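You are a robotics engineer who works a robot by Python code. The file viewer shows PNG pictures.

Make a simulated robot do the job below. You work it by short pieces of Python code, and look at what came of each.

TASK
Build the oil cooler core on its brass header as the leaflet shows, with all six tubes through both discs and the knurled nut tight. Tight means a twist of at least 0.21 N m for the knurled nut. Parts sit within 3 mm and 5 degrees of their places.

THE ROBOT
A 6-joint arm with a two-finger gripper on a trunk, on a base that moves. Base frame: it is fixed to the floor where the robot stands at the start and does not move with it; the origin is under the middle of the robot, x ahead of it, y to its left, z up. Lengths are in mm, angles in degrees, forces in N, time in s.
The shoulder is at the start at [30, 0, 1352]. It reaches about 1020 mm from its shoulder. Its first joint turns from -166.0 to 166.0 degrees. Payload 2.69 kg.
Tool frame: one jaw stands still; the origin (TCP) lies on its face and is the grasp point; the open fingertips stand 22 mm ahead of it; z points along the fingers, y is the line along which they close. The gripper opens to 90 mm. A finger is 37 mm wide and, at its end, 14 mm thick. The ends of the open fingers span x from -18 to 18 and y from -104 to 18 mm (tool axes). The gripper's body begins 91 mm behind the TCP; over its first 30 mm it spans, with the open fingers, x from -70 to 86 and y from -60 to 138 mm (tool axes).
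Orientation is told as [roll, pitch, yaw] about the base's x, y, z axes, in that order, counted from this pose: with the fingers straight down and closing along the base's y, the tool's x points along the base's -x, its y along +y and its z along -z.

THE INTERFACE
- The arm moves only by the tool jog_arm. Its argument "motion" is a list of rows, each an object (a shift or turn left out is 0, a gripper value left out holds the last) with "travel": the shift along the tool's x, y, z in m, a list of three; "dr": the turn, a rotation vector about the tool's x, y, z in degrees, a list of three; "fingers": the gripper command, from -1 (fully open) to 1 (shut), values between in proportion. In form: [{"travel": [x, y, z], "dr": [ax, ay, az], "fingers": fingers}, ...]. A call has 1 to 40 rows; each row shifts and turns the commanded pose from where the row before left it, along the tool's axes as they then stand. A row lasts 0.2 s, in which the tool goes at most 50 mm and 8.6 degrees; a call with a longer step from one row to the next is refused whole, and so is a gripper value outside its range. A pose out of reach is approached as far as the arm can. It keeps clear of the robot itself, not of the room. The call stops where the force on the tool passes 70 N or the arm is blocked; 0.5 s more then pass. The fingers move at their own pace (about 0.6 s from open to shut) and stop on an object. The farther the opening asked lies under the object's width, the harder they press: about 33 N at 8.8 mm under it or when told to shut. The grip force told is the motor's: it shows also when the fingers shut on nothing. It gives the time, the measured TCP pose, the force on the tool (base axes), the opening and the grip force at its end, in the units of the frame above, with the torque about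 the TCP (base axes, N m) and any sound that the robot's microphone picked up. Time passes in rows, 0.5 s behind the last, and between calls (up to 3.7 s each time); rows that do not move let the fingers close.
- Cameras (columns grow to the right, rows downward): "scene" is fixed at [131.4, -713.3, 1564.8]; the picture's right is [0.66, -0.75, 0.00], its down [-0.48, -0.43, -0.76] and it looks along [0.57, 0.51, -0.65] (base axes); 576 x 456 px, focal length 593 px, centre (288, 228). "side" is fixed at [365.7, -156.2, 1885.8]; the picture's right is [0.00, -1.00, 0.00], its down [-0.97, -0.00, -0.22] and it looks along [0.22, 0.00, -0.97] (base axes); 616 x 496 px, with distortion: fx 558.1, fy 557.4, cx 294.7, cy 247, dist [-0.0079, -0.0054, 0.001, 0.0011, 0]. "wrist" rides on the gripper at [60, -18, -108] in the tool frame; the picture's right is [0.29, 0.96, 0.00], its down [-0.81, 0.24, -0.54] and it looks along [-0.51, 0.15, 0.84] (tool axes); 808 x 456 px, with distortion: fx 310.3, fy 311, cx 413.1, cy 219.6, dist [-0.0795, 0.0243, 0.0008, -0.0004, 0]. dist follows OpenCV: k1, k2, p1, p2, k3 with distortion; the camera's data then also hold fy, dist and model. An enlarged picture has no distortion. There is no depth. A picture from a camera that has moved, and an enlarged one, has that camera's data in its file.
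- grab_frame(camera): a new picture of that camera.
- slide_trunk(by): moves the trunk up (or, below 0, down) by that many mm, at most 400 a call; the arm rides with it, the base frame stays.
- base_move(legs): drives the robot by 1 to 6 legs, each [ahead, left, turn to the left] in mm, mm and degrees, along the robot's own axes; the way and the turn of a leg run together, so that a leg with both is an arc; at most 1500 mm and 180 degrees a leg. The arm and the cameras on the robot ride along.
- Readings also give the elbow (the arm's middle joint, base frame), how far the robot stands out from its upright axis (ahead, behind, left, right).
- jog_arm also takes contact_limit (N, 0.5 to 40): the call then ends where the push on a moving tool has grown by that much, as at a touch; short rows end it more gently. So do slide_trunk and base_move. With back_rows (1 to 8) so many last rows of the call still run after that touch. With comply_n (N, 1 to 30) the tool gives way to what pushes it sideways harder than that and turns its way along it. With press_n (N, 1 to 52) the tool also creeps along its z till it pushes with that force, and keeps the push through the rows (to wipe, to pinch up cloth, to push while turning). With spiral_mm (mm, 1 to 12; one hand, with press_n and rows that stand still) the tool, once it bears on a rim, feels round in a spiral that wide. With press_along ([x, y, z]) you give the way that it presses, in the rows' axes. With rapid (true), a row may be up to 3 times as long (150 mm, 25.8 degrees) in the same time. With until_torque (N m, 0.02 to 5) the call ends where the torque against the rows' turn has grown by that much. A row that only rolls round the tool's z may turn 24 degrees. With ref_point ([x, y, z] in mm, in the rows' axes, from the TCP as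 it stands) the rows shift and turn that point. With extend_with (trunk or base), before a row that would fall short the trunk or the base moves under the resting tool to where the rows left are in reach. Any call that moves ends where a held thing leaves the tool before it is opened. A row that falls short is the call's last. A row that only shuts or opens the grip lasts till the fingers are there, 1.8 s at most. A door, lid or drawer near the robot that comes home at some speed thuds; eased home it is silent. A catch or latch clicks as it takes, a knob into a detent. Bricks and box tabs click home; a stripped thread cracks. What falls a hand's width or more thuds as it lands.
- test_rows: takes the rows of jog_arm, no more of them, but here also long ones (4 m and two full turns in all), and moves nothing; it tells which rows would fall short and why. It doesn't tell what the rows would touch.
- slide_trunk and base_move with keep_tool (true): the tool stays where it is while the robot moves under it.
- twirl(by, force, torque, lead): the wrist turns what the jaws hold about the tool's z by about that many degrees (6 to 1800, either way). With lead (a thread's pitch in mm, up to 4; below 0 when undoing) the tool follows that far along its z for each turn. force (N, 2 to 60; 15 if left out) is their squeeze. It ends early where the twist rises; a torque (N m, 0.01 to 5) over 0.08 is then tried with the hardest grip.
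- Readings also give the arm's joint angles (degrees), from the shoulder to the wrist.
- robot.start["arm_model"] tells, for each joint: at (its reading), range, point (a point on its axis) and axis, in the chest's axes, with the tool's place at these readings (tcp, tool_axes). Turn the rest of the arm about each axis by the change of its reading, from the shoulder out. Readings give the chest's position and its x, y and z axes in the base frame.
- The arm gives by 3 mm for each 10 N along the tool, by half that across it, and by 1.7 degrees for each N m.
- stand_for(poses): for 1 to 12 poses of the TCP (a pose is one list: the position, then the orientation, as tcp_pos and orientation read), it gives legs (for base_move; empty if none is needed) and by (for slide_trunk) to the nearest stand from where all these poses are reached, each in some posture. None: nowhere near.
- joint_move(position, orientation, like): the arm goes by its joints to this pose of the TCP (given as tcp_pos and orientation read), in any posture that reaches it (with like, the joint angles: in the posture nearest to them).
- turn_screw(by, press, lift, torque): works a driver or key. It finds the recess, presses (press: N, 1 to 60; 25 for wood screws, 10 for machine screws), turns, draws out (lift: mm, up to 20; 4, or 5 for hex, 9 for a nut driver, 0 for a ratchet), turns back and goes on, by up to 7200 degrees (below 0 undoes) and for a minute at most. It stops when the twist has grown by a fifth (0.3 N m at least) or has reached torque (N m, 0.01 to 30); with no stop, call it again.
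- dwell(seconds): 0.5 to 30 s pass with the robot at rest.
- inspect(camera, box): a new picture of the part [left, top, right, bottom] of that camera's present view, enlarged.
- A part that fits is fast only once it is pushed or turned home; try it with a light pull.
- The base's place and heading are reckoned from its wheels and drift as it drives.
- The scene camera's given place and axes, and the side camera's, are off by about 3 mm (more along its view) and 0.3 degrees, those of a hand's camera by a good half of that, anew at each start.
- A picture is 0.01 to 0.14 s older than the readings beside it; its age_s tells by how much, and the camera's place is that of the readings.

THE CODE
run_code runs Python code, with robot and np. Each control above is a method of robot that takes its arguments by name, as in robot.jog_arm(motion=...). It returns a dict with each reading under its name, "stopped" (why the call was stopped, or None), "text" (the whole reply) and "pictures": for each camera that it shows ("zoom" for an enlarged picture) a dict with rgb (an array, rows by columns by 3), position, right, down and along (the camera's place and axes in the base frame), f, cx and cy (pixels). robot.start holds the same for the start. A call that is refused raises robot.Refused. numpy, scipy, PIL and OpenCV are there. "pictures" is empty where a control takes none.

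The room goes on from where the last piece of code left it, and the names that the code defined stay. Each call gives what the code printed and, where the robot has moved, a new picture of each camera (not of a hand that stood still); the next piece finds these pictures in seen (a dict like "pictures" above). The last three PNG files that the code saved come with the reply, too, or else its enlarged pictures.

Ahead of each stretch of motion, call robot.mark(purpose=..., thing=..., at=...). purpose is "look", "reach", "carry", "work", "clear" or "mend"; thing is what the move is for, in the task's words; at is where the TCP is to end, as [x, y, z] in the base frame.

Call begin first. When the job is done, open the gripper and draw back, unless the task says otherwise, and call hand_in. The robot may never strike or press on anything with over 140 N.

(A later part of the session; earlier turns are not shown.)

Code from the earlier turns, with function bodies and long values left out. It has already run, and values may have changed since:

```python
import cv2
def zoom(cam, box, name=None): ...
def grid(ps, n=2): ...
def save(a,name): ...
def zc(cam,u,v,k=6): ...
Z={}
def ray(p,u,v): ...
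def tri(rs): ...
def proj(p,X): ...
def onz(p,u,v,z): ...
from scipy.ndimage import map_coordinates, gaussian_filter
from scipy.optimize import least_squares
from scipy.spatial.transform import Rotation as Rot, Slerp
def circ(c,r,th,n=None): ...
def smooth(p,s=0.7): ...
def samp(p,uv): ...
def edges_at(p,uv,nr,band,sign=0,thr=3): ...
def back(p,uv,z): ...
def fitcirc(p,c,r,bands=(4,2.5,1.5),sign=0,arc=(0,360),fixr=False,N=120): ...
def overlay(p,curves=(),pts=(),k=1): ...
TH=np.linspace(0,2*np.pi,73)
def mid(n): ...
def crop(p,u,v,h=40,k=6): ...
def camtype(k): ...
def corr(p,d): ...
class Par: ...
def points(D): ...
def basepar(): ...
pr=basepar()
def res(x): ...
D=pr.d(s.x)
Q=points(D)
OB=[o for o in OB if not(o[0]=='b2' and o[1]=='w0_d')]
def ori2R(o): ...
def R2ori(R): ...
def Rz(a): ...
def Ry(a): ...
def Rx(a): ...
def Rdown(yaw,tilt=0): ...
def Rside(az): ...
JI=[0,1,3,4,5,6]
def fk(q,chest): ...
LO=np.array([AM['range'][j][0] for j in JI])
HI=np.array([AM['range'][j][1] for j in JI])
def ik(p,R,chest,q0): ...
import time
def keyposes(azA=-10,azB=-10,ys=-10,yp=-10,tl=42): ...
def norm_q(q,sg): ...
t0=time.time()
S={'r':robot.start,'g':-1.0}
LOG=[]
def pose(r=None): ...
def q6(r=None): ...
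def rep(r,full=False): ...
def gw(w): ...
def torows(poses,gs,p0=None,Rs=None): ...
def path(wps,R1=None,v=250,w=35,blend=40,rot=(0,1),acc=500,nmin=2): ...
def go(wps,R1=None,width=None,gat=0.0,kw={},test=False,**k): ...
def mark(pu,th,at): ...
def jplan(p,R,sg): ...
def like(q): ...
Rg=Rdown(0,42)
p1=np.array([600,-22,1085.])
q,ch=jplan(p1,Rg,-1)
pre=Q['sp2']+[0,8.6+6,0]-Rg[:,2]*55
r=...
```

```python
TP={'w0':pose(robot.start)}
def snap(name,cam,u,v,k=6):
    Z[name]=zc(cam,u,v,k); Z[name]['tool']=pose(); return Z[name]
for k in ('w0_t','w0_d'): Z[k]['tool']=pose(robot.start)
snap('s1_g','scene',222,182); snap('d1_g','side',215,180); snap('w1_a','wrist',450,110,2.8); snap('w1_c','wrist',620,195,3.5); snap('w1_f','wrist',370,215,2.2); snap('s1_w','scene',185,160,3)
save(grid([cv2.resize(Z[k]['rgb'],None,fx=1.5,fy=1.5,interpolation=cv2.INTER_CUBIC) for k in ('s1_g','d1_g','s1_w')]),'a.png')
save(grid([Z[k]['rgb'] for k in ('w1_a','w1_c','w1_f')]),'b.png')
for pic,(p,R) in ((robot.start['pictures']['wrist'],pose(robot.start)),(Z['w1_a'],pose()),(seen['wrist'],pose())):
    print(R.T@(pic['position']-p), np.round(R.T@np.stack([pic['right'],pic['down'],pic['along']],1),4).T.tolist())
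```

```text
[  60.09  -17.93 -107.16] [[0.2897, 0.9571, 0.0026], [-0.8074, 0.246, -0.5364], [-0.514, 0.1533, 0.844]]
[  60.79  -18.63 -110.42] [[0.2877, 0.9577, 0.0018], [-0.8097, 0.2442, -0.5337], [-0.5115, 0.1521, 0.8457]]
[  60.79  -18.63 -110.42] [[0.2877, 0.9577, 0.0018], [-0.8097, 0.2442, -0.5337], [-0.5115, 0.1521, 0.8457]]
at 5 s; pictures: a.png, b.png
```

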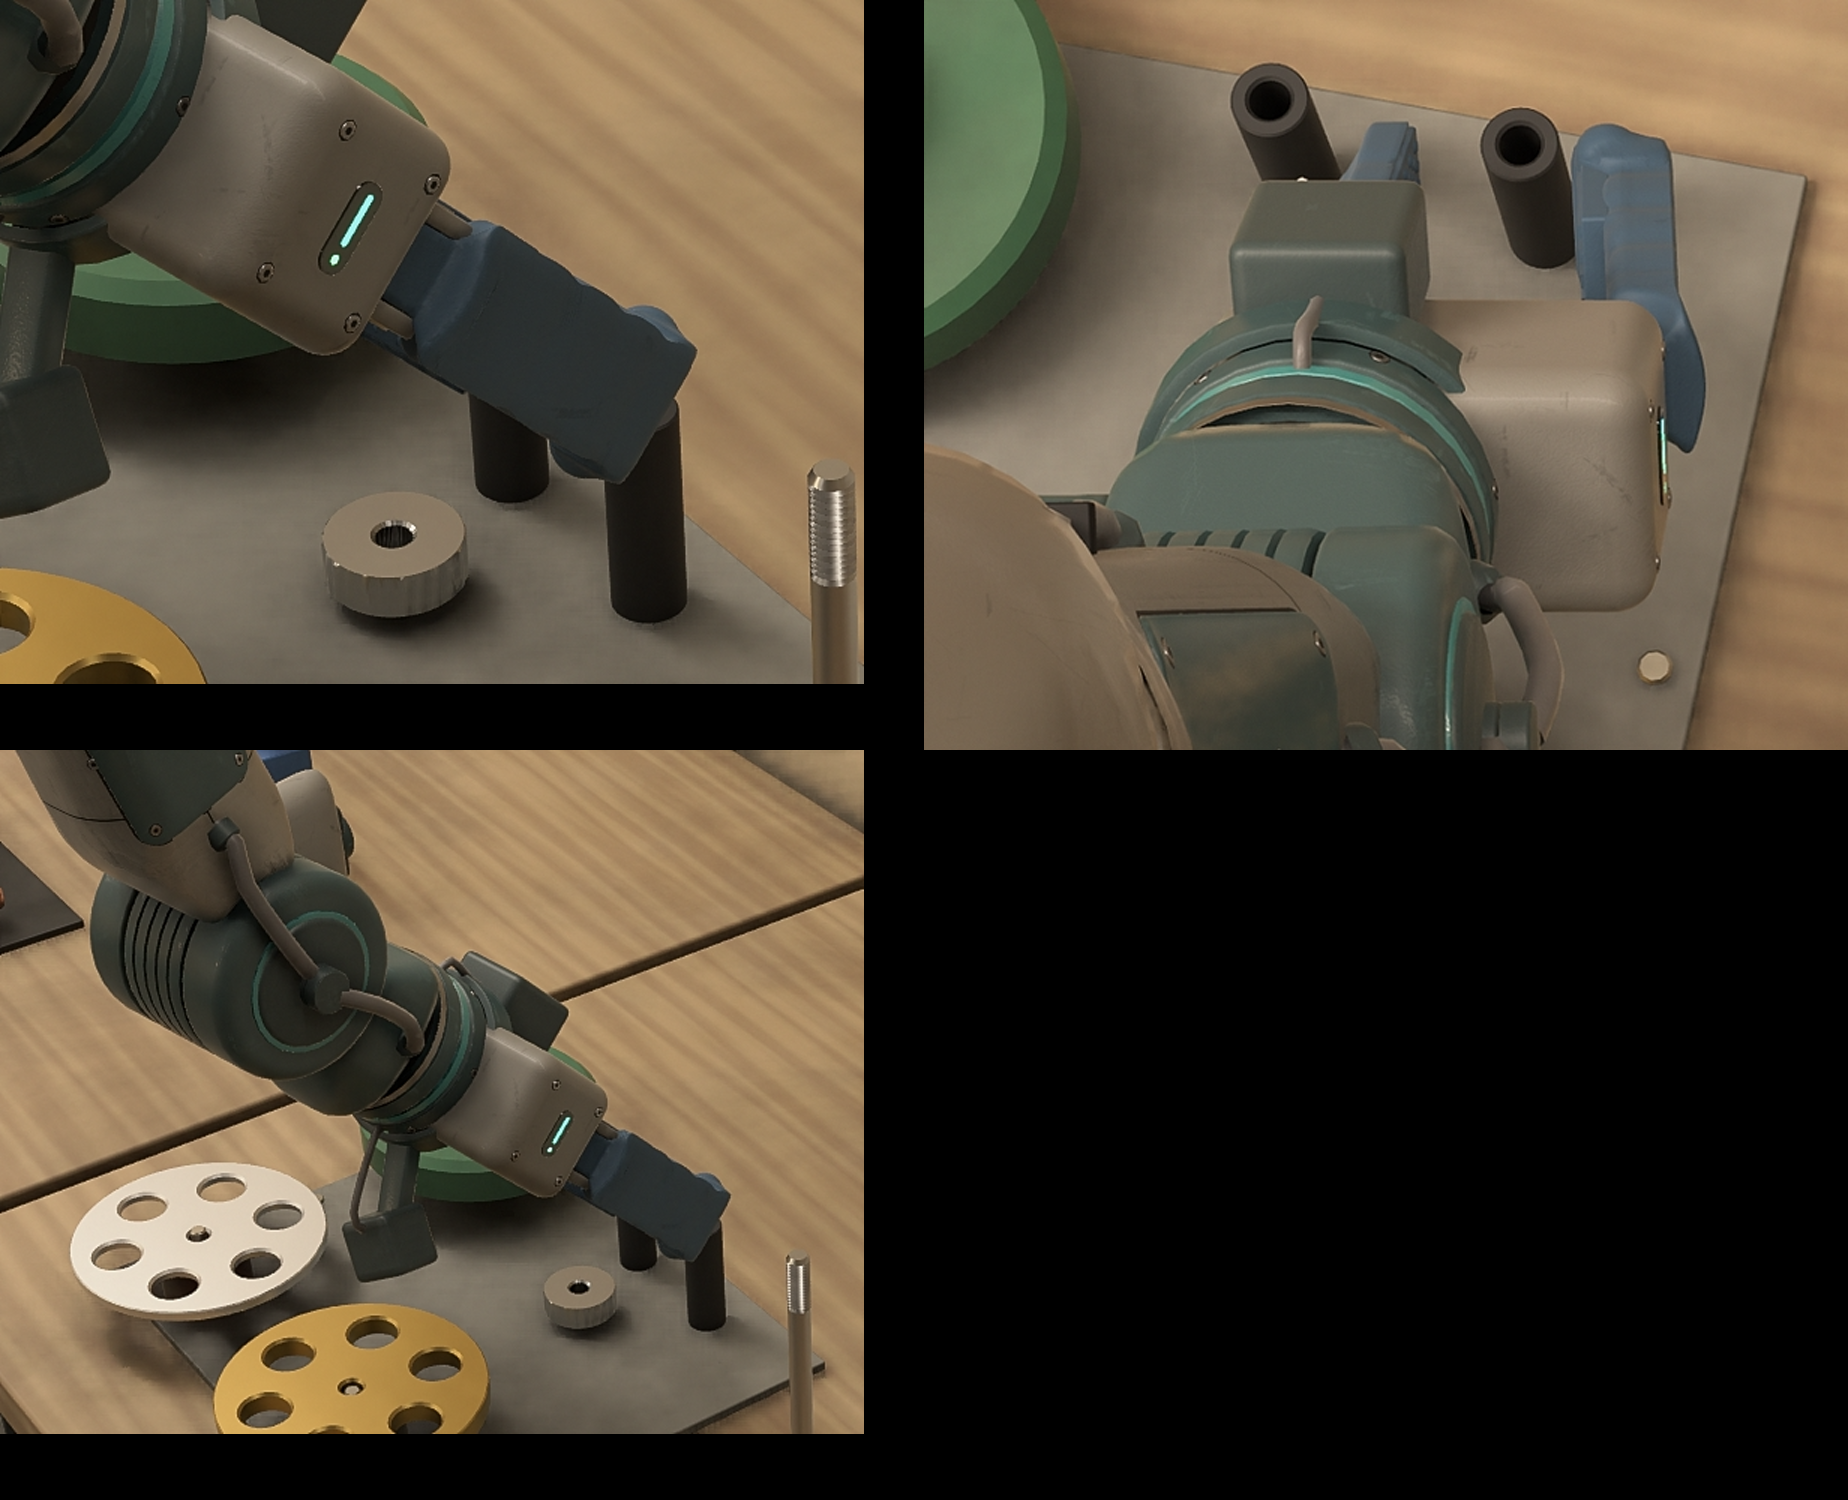

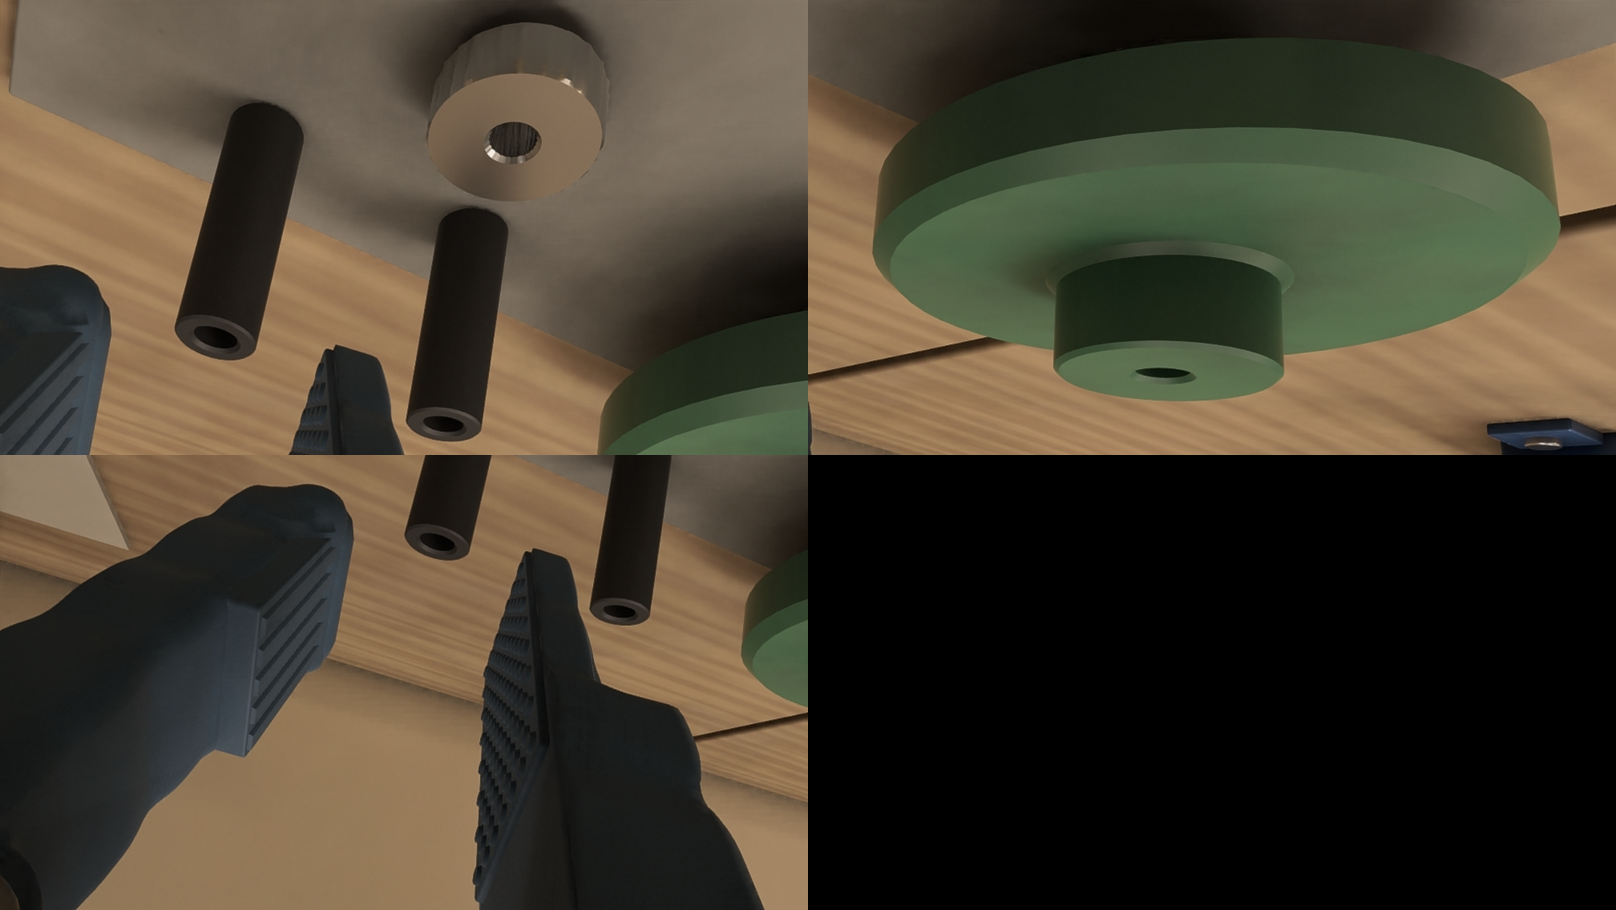

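```python
CAMP=np.array([60,-18,-108.]); 
A=np.array([[0.2887,0.9574,0.0022],[-0.8085,0.2451,-0.535],[-0.5128,0.1527,0.8448]]).T; U,_,Vt=np.linalg.svd(A); CAMR=U@Vt
def intool(p,d=None):
    q=dict(p); q['position']=CAMP.copy(); q['right'],q['down'],q['along']=CAMR.T
    return q if d is None else corr(q,d)
def inworld(p,T,d=None):
    q=intool(p,d); q['position']=T[0]+T[1]@q['position']
    for k in('right','down','along'): q[k]=T[1]@q[k]
    return q
pf=intool(Z['w1_f'])
for uv in [(528,552),(485,655),(478,905),(545,745)]:
    o,d=ray(pf,uv[0],uv[1]-455); print(uv,'y=0:',o+d*(0-o[1])/d[1],' x=+18',o+d*(18-o[0])/d[0],' x=-18',o+d*(-18-o[0])/d[0])
for uv in [(258,603),(245,755),(325,665),(335,535),(320,485)]:
    o,d=ray(pf,uv[0],uv[1]-455); print(uv,' x=+18',o+d*(18-o[0])/d[0],' x=-18',o+d*(-18-o[0])/d[0])
pw=Z['w1_a']; cs=[]
for n,u,v,r in (('sp2',215,338,8.57),('sp1',444,424,8.57),('nutc',515,137,15.68)):
    f=fitcirc(pw,onz(pw,u,v,Q[n][2]),r,bands=(4,2.5,1.5)); cs.append(circ(f['c'],f['r'],TH)); print(n,f['c']-Q[n],f['r'],f['uv'],f['rms'],f['n'])
    OB.append((n,'w1_a',f['uv'],0.6))
pw2=Z['w1_c']; f=fitcirc(pw2,onz(pw2,1163-808,376,Q['capc'][2]),5.7,bands=(3,2,1.5)); print(f['c']-Q['capc'],f['r'],f['uv'],f['rms'])
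pad=np.array([[18,0,22],[-18,0,22],[-18,0,-22],[18,0,-22],[18,0,22.]])
p,R=pose()
save(grid([overlay(pw,cs),overlay(pw2,[circ(f['c'],f['r'],TH)]),overlay(pf,[pad])]),'a.png')
save(grid([overlay(corr(Z['d1_g'],D['side']),[p+pad@R.T],k=2),overlay(corr(Z['s1_g'],D['scene']),[p+pad@R.T,p+(pad+[0,-46,0])@R.T],k=2)],1),'b.png')
```

```text
(528, 552) y=0: [16.81  0.   19.43]  x=+18 [18.  -0.5 15.9]  x=-18 [-18.    14.5  122.11]
(485, 655) y=0: [-16.24   0.    33.63]  x=+18 [ 18.    -8.08 -29.98]  x=-18 [-18.     0.41  36.9 ]
(478, 905) y=0: [-12.43   0.   -45.87]  x=+18 [ 18.    -7.56 -71.97]  x=-18 [-18.     1.38 -41.09]
(545, 745) y=0: [ 16.97   0.   -45.9 ]  x=+18 [ 18.    -0.43 -47.39]  x=-18 [-18.    14.63   4.57]
(258, 603)  x=+18 [ 18.   -37.85 -32.04]  x=-18 [-18.   -54.87  33.06]
(245, 755)  x=+18 [ 18.   -30.11 -60.44]  x=-18 [-18.   -40.48 -19.67]
(325, 665)  x=+18 [ 18.  -27.  -42.3]  x=-18 [-18.   -34.71  14.02]
(335, 535)  x=+18 [ 18.   -34.47  -3.05]  x=-18 [-18.   -48.59  86.91]
(320, 485)  x=+18 [ 18.   -42.28  19.36]  x=-18 [-18.   -63.1  128.52]
sp2 [-0.82 -3.42  0.  ] 8.714820967143558 [215.6  338.36] 0.37813425898534836 117
sp1 [-0.97 -2.99  0.  ] 8.723301862894365 [443.35 424.75] 0.4960418347497004 116
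nutc [-1.72 -3.31  0.  ] 15.697180849161374 [512.53 143.31] 0.19734594435366815 111
[ 0.96 -0.18  0.  ] 5.600322319938129 [354.54 376.17] 0.30888591113750974
at 5 s; pictures: a.png, b.png
```

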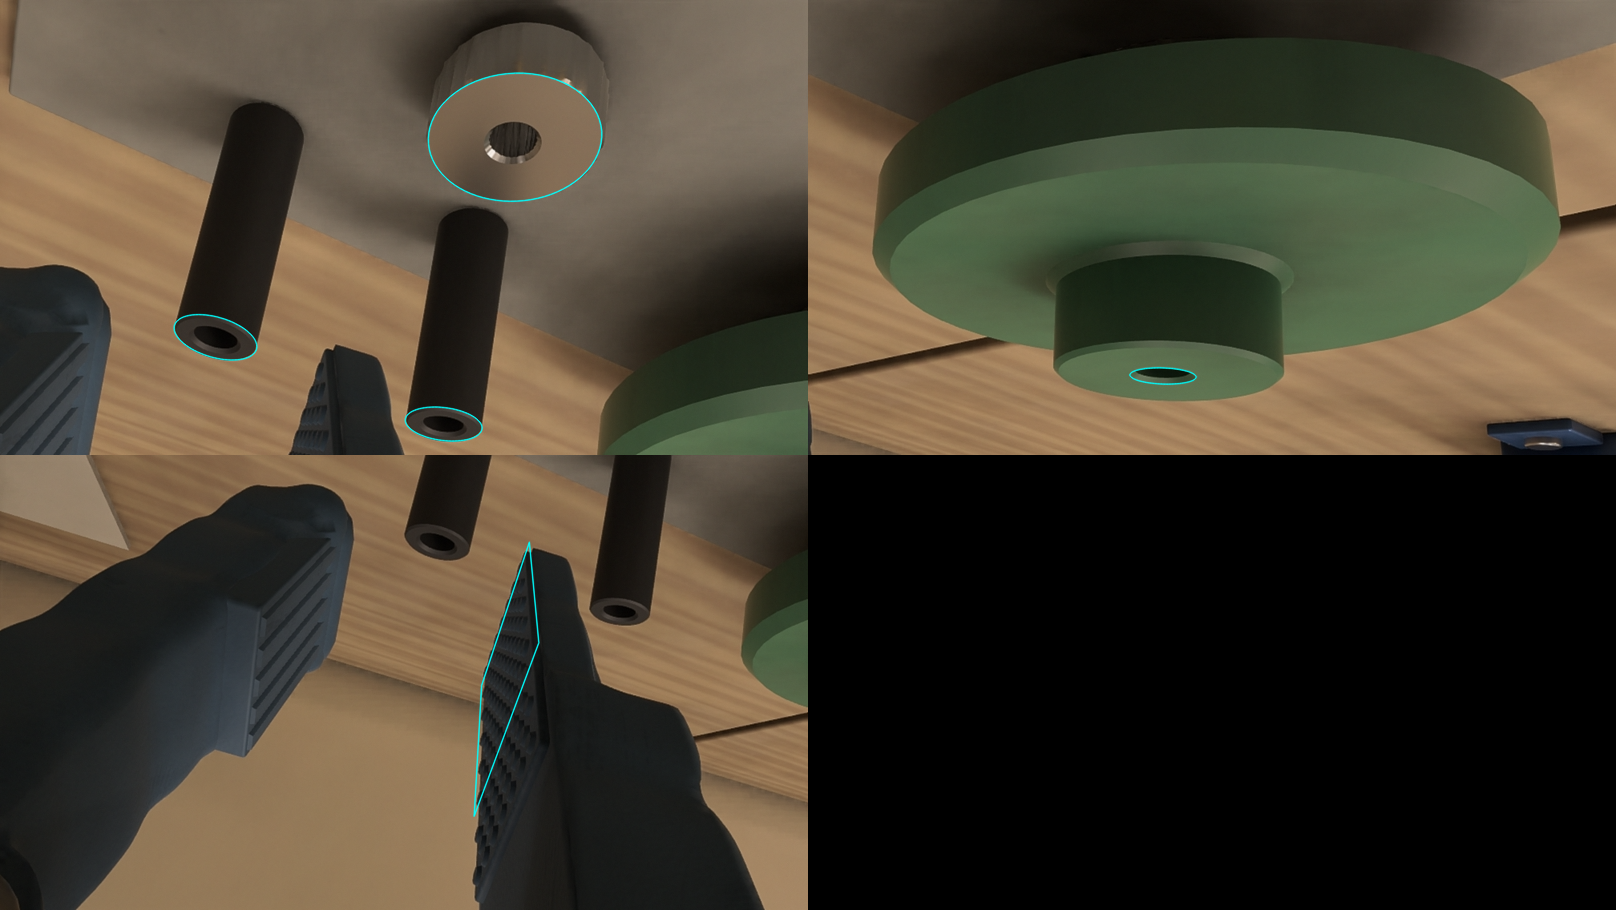

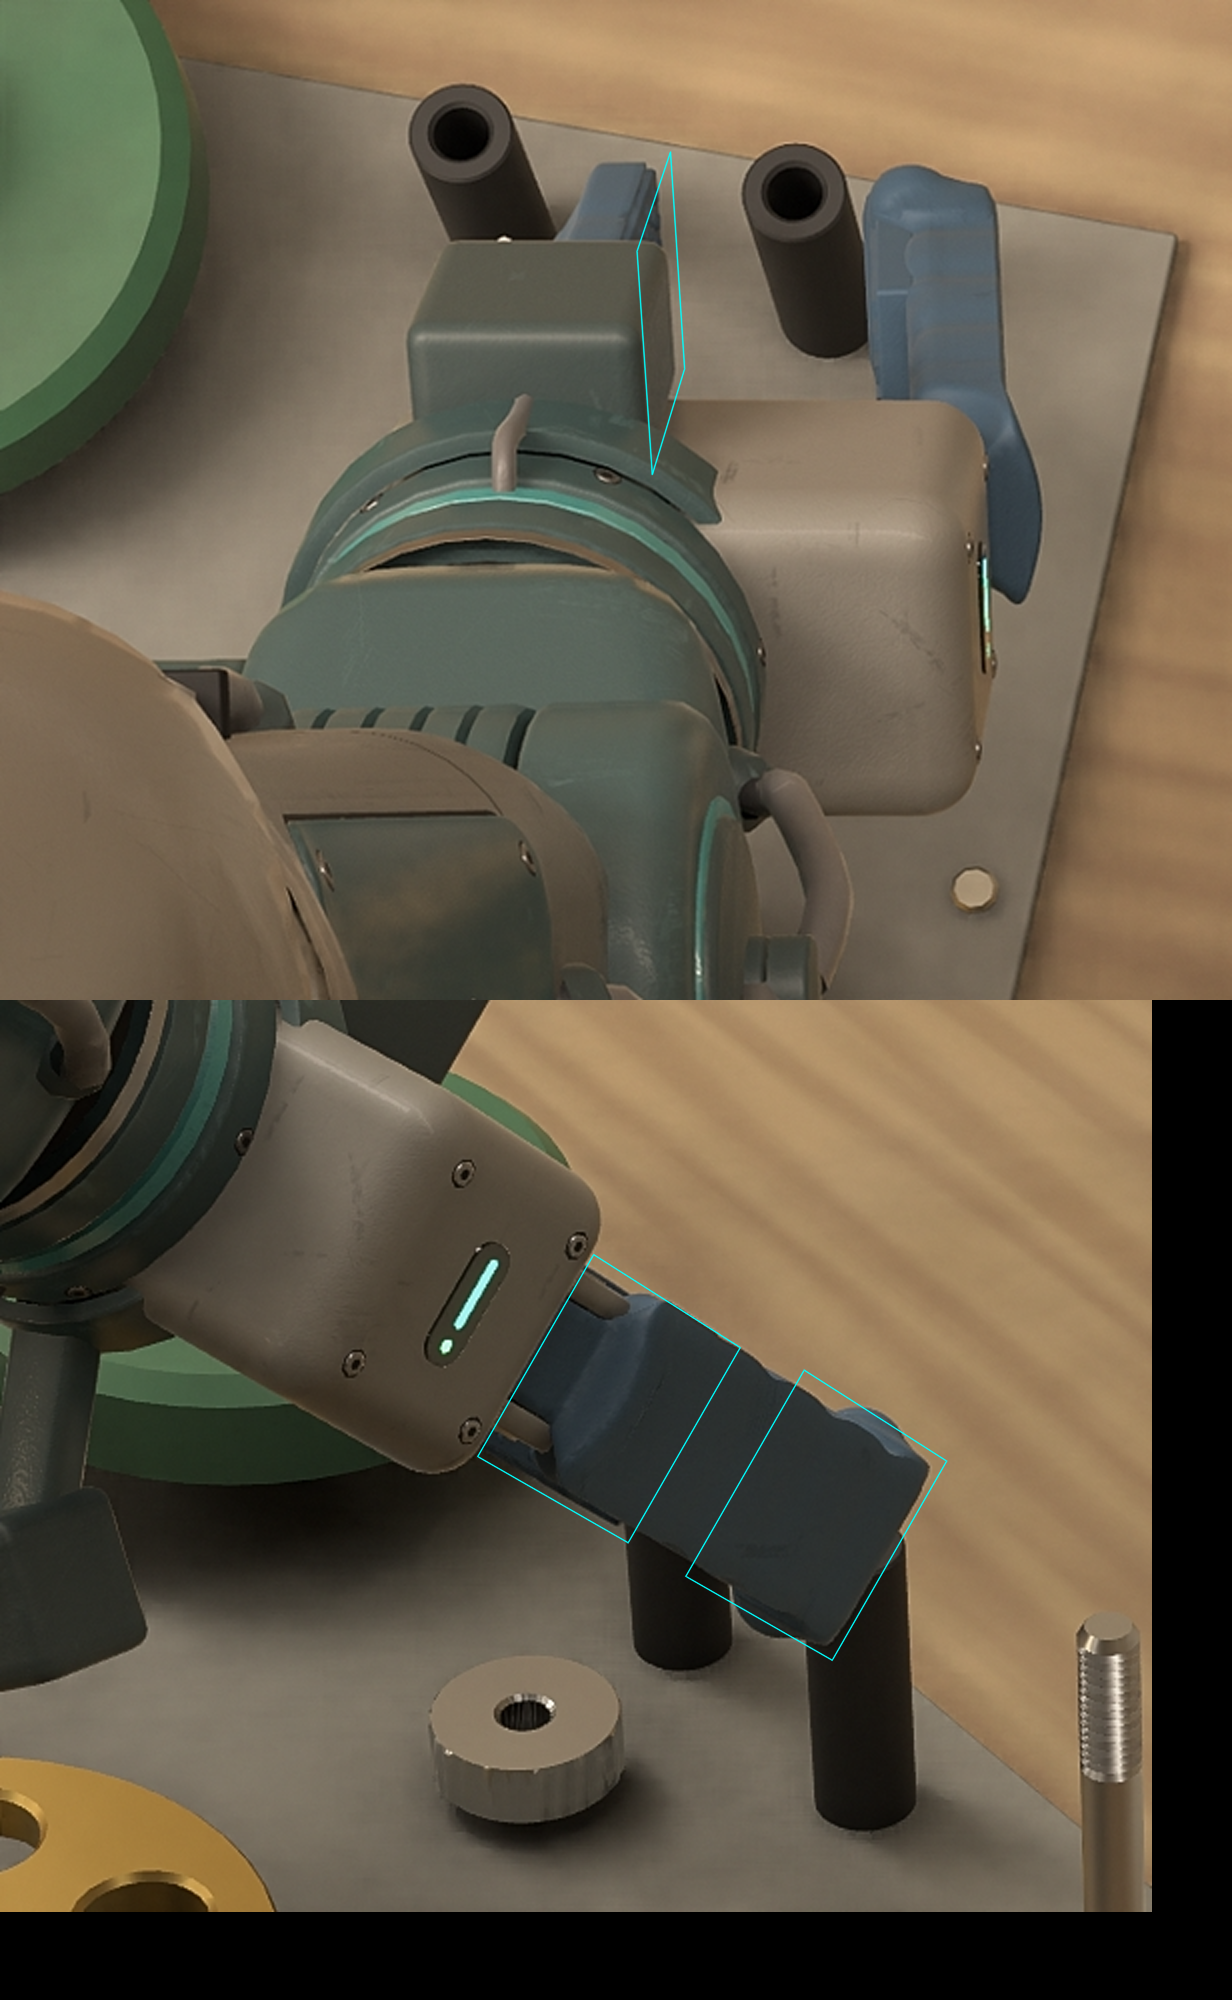

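```python
OB.append(('capc','w1_c',f['uv'],1.0))
# cap centre on the chamfer's outer circle in the fixed views
OB=[o for o in OB if not(o[0]=='capc' and o[1] in('s_cap','d_cap'))]
for k,uv in(('s_cap',(278.5,136.5)),('d_cap',(282,211))):
    f=fitcirc(Z[k],onz(Z[k],*uv,888),17.6,bands=(2,1.5,1.2)); print(k,f['r'],f['uv'],f['n'],f['rms'])
    f=fitcirc(Z[k],onz(Z[k],*uv,888),5.6,bands=(1.2,1.2)); print(k,f['r'],f['uv'],f['n'],f['rms']); OB.append(('capc',k,f['uv'],0.7))
Z['s0_full']=dict(robot.start['pictures']['scene']); Z['s0_full']['tool']=pose(robot.start)
def stopid(k): return k[1:].split('_')[0]
def darkc(p,u,v,h=3):
    I=p['rgb'].astype(float).mean(2); u0,v0=int(u),int(v); W=I[v0-h:v0+h+1,u0-h:u0+h+1]; W=np.clip(np.median(W)-W,0,None)**2
    yy,xx=np.mgrid[-h:h+1,-h:h+1]; return np.array([u0+.5+(W*xx).sum()/W.sum(),v0+.5+(W*yy).sum()/W.sum()])
HOB=[('k1','s1_g',np.array([463,173])/2,.7),('k2','s1_g',np.array([577,246])/2,.7),('k3','s1_g',np.array([354,363])/2,.7),('k4','s1_g',np.array([470,431])/2,.7),('led','s1_g',np.array([446,346])/2,.7),
('k1','s0_full',np.array([243/2,228+139/2]),.5),('k2','s0_full',np.array([259/2,228+202/2]),.5),('k3','s0_full',np.array([157/2,228+195/2]),.5),('k4','s0_full',np.array([178/2,228+258/2]),.5),('led','s0_full',np.array([192/2,228+212/2]),.5),
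('padN','w1_f',np.array([528,97.]),2),('padNB','w1_f',np.array([545,290.]),2),('padF','w1_f',np.array([484,210.]),6),('padF','d1_g',np.array([656,171])/2,1.5),
('k1','d1_g',np.array([970,548])/2,1),('k2','d1_g',np.array([986,466])/2,1),('k3','d1_g',np.array([978,750])/2,1),('k4','d1_g',np.array([993,663])/2,1)]
HF={'k1':([-17,-60,-100],20),'k2':([-17,-60,-75],20),'k3':([17,-60,-100],20),'k4':([17,-60,-75],20),'led':([8,-60,-85],20),'padN':([17,0,21],[1,.3,1]),'padNB':([17,0,-46],[1,.3,3]),'padF':([-17,0,21],[1,.3,1])}
def BA(verbose=True):
    global D,Q,pr,TK
    pr=basepar(); stops={}
    for o in OB+HOB:
        if stopid(o[1]): stops[stopid(o[1])]=Z[o[1]]['tool']
    for k in stops: pr.add('T'+k,np.zeros(6),[1.5]*3+[.25]*3)
    for k,(v,sg) in HF.items(): pr.add(k,v,sg)
    def Tk(D): return {k:(T[0]+D['T'+k][:3],Rot.from_rotvec(np.radians(D['T'+k][3:])).as_matrix()@T[1]) for k,T in stops.items()}
    keys=set(o[1] for o in OB+HOB); x0=np.array(pr.x); sg=np.array(pr.sig)
    def res(x):
        D=pr.d(x); Q=points(D); T=Tk(D)
        C={k:(inworld(Z[k],T[stopid(k)],D['wrist']) if k[0]=='w' else corr(Z[k],D[camtype(k)])) for k in keys}
        return np.concatenate([(proj(C[k],Q[n])[0]-uv)/s for n,k,uv,s in OB]+[(proj(C[k],T[stopid(k)][0]+T[stopid(k)][1]@D[n])[0]-uv)/s for n,k,uv,s in HOB]+[(x-x0)/sg])
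    xi=x0.copy()
    for k,sl in pr.n.items():
        if k in D: xi[sl]=D[k]
    s=least_squares(res,xi,loss='soft_l1',f_scale=2,x_scale='jac',max_nfev=40); D=pr.d(s.x); Q=points(D); TK=Tk(D)
    sd=pr.d(np.sqrt(np.diag(np.linalg.inv(s.jac.T@s.jac))))
    if verbose:
        for k in D: print(k,D[k],sd[k])
    r=s.fun[:2*len(OB+HOB)].reshape(-1,2); print('rms',np.sqrt((r**2).mean()))
    for o,e in zip(OB+HOB,r):
        if np.abs(e).max()>2: print(o[0],o[1],e)
BA()
print('sp2 in tool',TK['1'][1].T@(Q['sp2']-TK['1'][0]))
```

```text
s_cap 18.051336271250527 [278.51 137.02] 93 0.26277828926649865
s_cap 5.5383946147698975 [278.57 136.81] 107 0.32138147076777795
d_cap 18.08427230538452 [281.79 210.47] 120 0.1408173154276111
d_cap 5.606987307109676 [281.8  210.35] 77 0.13237428890474381
scene [ 1.    0.72  2.19  0.16  0.13 -0.32] [1.28 1.14 2.02 0.04 0.08 0.07]
side [ 0.97 -0.26  0.63 -0.11  0.03  0.11] [1.05 1.12 2.08 0.03 0.03 0.1 ]
wrist [ 0.08  0.26  0.58 -0.   -0.03  0.04] [0.37 0.71 1.13 0.1  0.1  0.1 ]
head [ 646.36 -217.53  850.87   79.32] [1.23 1.05 1.58 0.11]
alu [644.43 150.83 852.78  96.31] [1.46 1.47 1.61 0.11]
brass [618.29  12.54 857.94  96.31] [1.32 1.24 1.58 0.11]
Rp [36.13] [0.09]
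rodz [1026.08] [1.35]
tA [ 633.26 -437.82] [1.21 1.12]
tB [ 623.57 -489.11] [1.22 1.17]
tC [ 613.92 -540.41] [1.23 1.24]
tD [ 578.06 -427.42] [1.16 1.08]
tE [ 568.38 -478.71] [1.17 1.13]
tF [ 558.69 -529.98] [1.18 1.19]
sp1 [788.37  21.23] [1.54 1.35]
sp2 [778.16 -33.05] [1.48 1.28]
tz [956.31] [1.44]
spz [875.53] [1.56]
nutc [743.35  11.16 838.71] [1.47 1.31 1.64]
capc [787.4  123.7  888.04] [1.62 1.52 1.59]
T0 [-0.46  0.05  0.38 -0.04  0.   -0.07] [1.12 1.03 1.08 0.1  0.11 0.13]
T1 [-0.05  0.95  0.17  0.12  0.04 -0.12] [1.19 1.23 1.16 0.14 0.18 0.15]
k1 [ -15.17  -60.22 -127.85] [0.86 0.61 1.19]
k2 [-15.14 -60.29 -98.44] [0.82 0.57 1.21]
k3 [  15.03  -60.14 -127.76] [0.86 0.61 1.2 ]
k4 [ 15.05 -60.08 -98.29] [0.82 0.57 1.22]
led [   6.45  -59.71 -111.92] [0.85 1.14 1.67]
padN [16.17  0.1  20.57] [0.74 0.27 0.99]
padNB [ 16.95  -0.   -46.24] [0.81 0.27 1.39]
padF [-15.51  -0.07  21.47] [0.91 0.27 0.96]
rms 0.26757517926757995
sp2 in tool [  0.11 -17.94  54.63]
at 5 s; pictures: none, as the robot has not moved
```

```python
def rel(dp,**k):
    p,R=pose(); return go([p+np.array(dp,float)],**k)
pt,Rt=TK['1']
SPT=np.array([-5.4,-9.3,5.6])
dp=Q['sp2']-Rg@SPT-pt; print(dp)
mark('reach','first spacer',pose()[0]+dp)
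r=rel(dp,R1=Rg,v=120)
snap('w2_a','wrist',430,130,2.2); snap('s2_g','scene',235,192); snap('d2_g','side',225,170)
save(grid([Z[k]['rgb'] for k in ('w2_a','s2_g','d2_g')]),'a.png')
```

```text
[ 28.75  -8.4  -40.19]
t 6.6 tcp [768.7, -25.5, 875.1] ori [0.3, -42.1, -0.1] F [0.1, 0.6, 0.4] T [-0.01, -0.02, 0.03] w 32.2 g 0.2 stop None {"joints allow a turn about the tool's z of": [170.0, -170.0]}
at 7 s; pictures: scene, wrist, side, a.png
```

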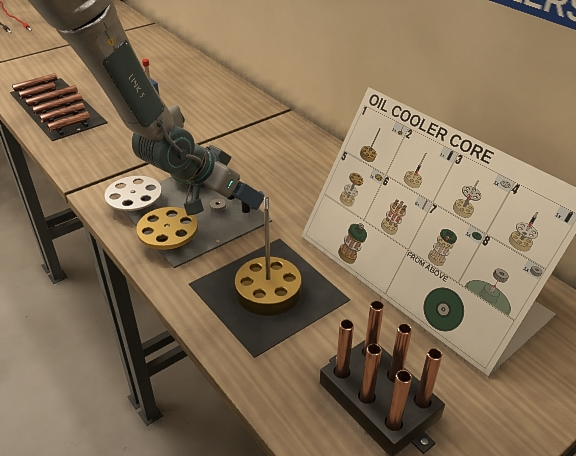

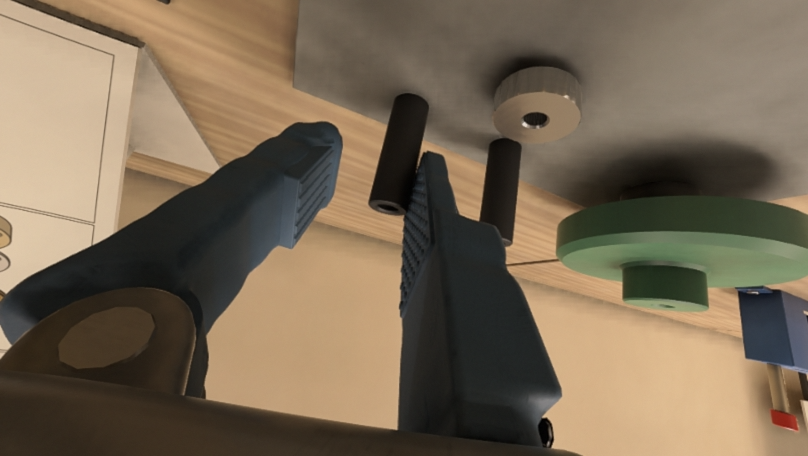

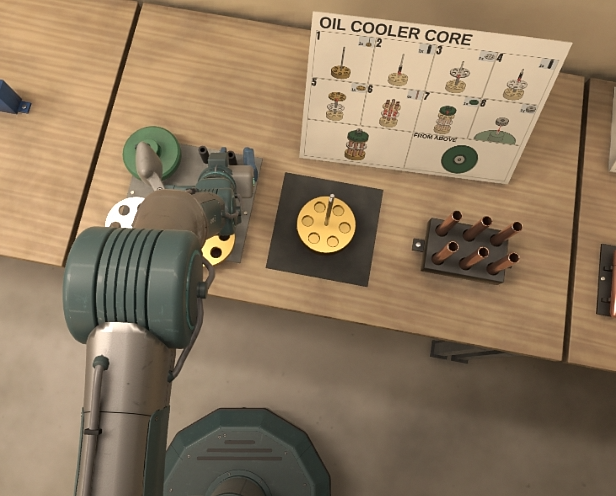

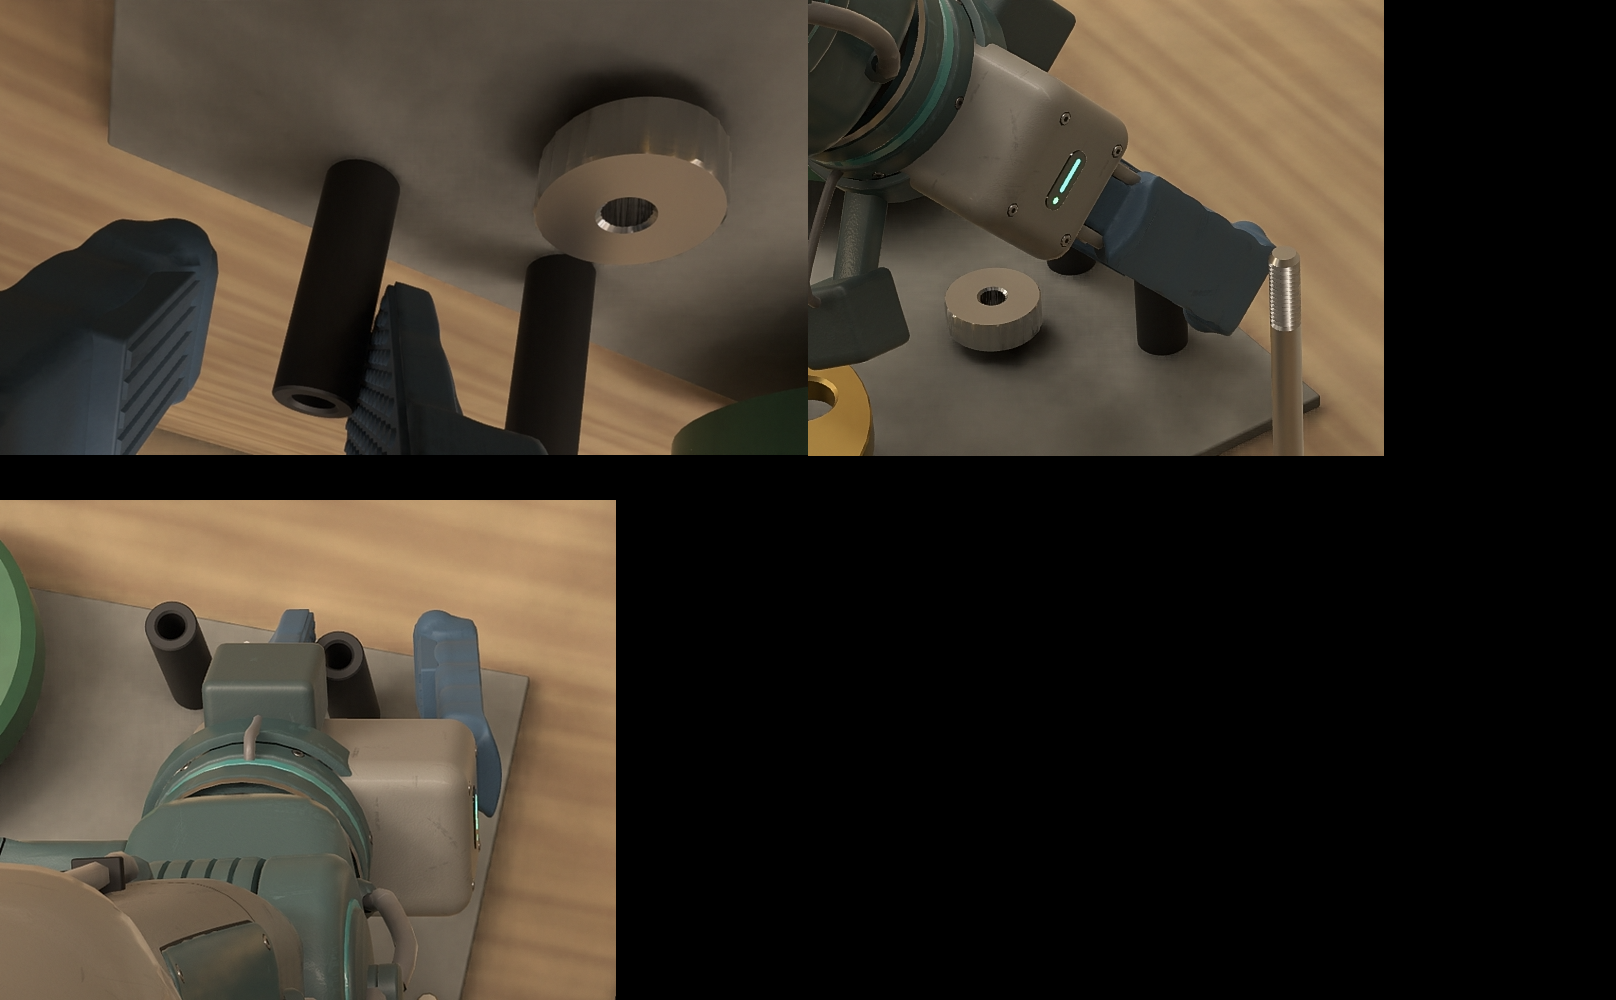

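```python
def cam(k,T=None):
    if k[0]=='w': return inworld(Z[k],T or TK.get(stopid(k),Z[k]['tool']),D['wrist'])
    return corr(Z[k],D[camtype(k)])
def screws(k,T=None,rng=12):
    T=T or TK.get(stopid(k),Z[k]['tool']); c=cam(k); names=['k1','k2','k3','k4']
    uv=proj(c,np.array([T[0]+T[1]@D[n] for n in names])); I=Z[k]['rgb'].astype(float).mean(2)
    sc=c['f']/np.dot(T[0]+T[1]@D['k1']-c['position'],c['along'])/3.2
    L=(gaussian_filter(I,2.6*sc)-gaussian_filter(I,1.3*sc))/(gaussian_filter(I,6*sc)+5)
    g=lambda P_:map_coordinates(L,[P_[...,1]-.5,P_[...,0]-.5],order=3,mode='constant')
    off=np.stack(np.meshgrid(np.arange(-rng,rng+.1,.5),np.arange(-rng,rng+.1,.5)),-1).reshape(-1,2)
    sco=np.sort(g(uv[None]+off[:,None]),1)[:,:3].sum(1); uv=uv+off[sco.argmax()]
    o2=np.stack(np.meshgrid(np.arange(-1.5,1.6,.1),np.arange(-1.5,1.6,.1)),-1).reshape(-1,2)
    v=g(uv[None]+o2[:,None]); uv=uv+o2[v.argmax(0)]
    print('screws',k,'shift',off[sco.argmax()],'local',o2[v.argmax(0)].round(1).tolist(),'score',v.max(0))
    return [(n,k,u,0.5) for n,u,vv in zip(names,uv,v.max(0)) if vv>0.05]
def seecirc(k,n,r,uv=None,sig=.6,bands=(4,2.5,1.5),**kw):
    c=cam(k); f=fitcirc(c,Q[n] if uv is None else onz(c,*uv,Q[n][2]),r,bands=bands,**kw)
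    print(k,n,f['c']-Q[n],round(f['r'],2),f['uv'],round(f['rms'],2),f['n']); return (n,k,f['uv'],sig)
HOB=[o for o in HOB if not(o[1]=='s1_g' and o[0][0]=='k')]+screws('s1_g')+screws('s2_g')
OB+=[seecirc('w2_a','nutc',15.68,(627,214)),seecirc('w2_a','sp2',8.5,(312,402),sig=1)]
HOB+=[('padF','d2_g',np.array([313.5,113.]),1.5)]
BA(False); print(D['T1'],D['T2'],TK['2'][0]-TK['1'][0])
print('sp2 in tool',TK['2'][1].T@(Q['sp2']-TK['2'][0]))
p,R=pose(); print(R.T@(seen['wrist']['position']-p))
def sil(c,a,b,r,n=40,s=(0,1)):
    a,b=np.array(a,float),np.array(b,float); d=(b-a)/np.linalg.norm(b-a); v=c['position']-a; v=v-d*(v@d); L=np.linalg.norm(v); v/=L; w=np.cross(d,v)
    t=np.linspace(s[0],s[1],n)[:,None]; ca=r/L; sa=np.sqrt(1-ca*ca)
    return [a+t*(b-a)+r*(ca*v+sg*sa*w) for sg in(1,-1)]
def cyl(c,a,b,r): 
    n=np.array(b)-np.array(a); return sil(c,a,b,r)+[circ(a,r,TH,n),circ(b,r,TH,n)]
ims=[]
for k in ('w2_a','w1_a','s_nut'):
    c=cam(k); ims.append(overlay(c,cyl(c,Q['sp2']-[0,0,.5],Q['sp2']-[0,0,53.5],8.5)+cyl(c,Q['nutc']-[0,0,.5],Q['nutc']-[0,0,11.5],16),k=1))
save(grid(ims),'a.png')
```

```text
screws s1_g shift [1.  0.5] local [[0.1, 0.2], [-0.4, -0.2], [0.3, -0.1], [0.0, -0.1]] score [0.32 0.27 0.32 0.31]
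screws s2_g shift [-1. -3.] local [[0.4, 0.3], [-0.1, 0.0], [0.5, -0.2], [0.1, 0.0]] score [0.32 0.28 0.31 0.3 ]
w2_a nutc [-1.06 -1.83  0.  ] 15.6 [626.14 216.15] 0.21 110
w2_a sp2 [-0.62 -1.57  0.  ] 9.0 [313.72 402.88] 0.84 99
rms 0.2818567401654209
[-0.4   0.31  0.22  0.12  0.03 -0.1 ] [ 0.51  1.01  0.11  0.1   0.04 -0.03] [ 27.91  -8.49 -41.11]
sp2 in tool [-6.67 -9.19  5.33]
[  58.32  -18.63 -110.62]
at 7 s; pictures: a.png
```

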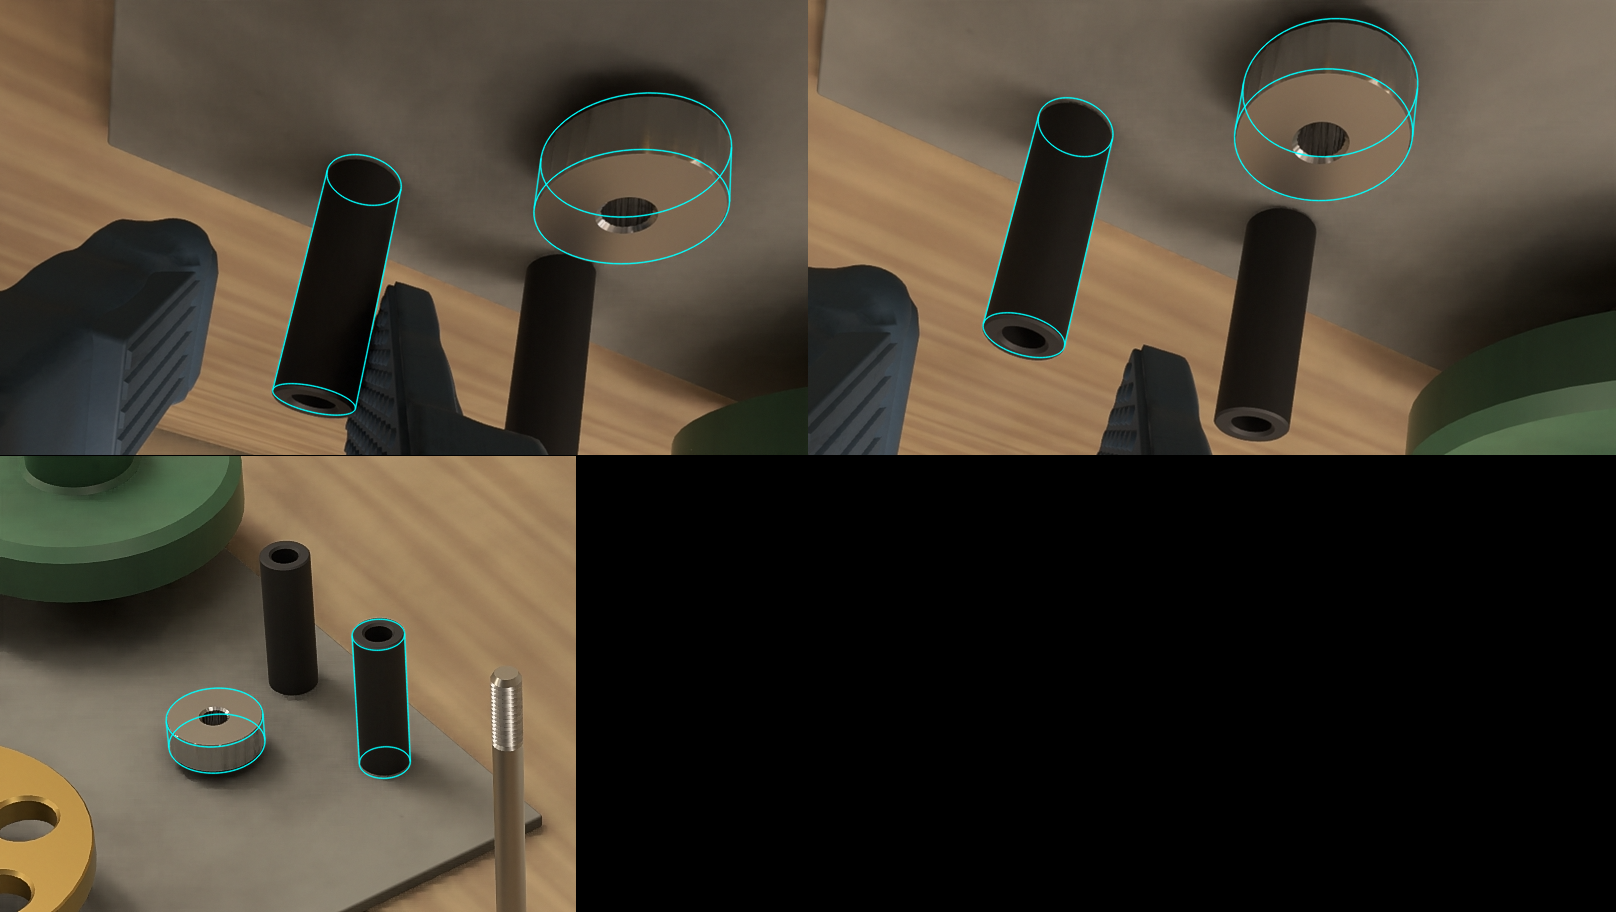

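```python
def grip(*ws):
    return rep(robot.jog_arm(motion=[{'fingers':gw(w)} for w in ws]))
r=grip(20,8)
snap('w3_a','wrist',430,130,2.2); snap('s3_g','scene',235,192); snap('d3_g','side',225,170)
ims=[]
for k in ('w3_a','s3_g','d3_g'):
    c=cam(k,TK['2']); ims.append(overlay(c,cyl(c,Q['sp2']-[0,0,.5],Q['sp2']-[0,0,52],8.4)))
save(grid(ims),'a.png')
```

```text
t 7.9 tcp [769.1, -25.0, 874.7] ori [0.3, -41.9, -0.2] F [-1.3, -0.5, 0.8] T [-0.01, -0.03, -0.03] w 15.5 g 27.6 stop None {'mean force': [0.01, 0.11, 0.18], "joints allow a turn about the tool's z of": [170.0, -170.0]}
at 8 s; pictures: scene, wrist, side, a.png
```

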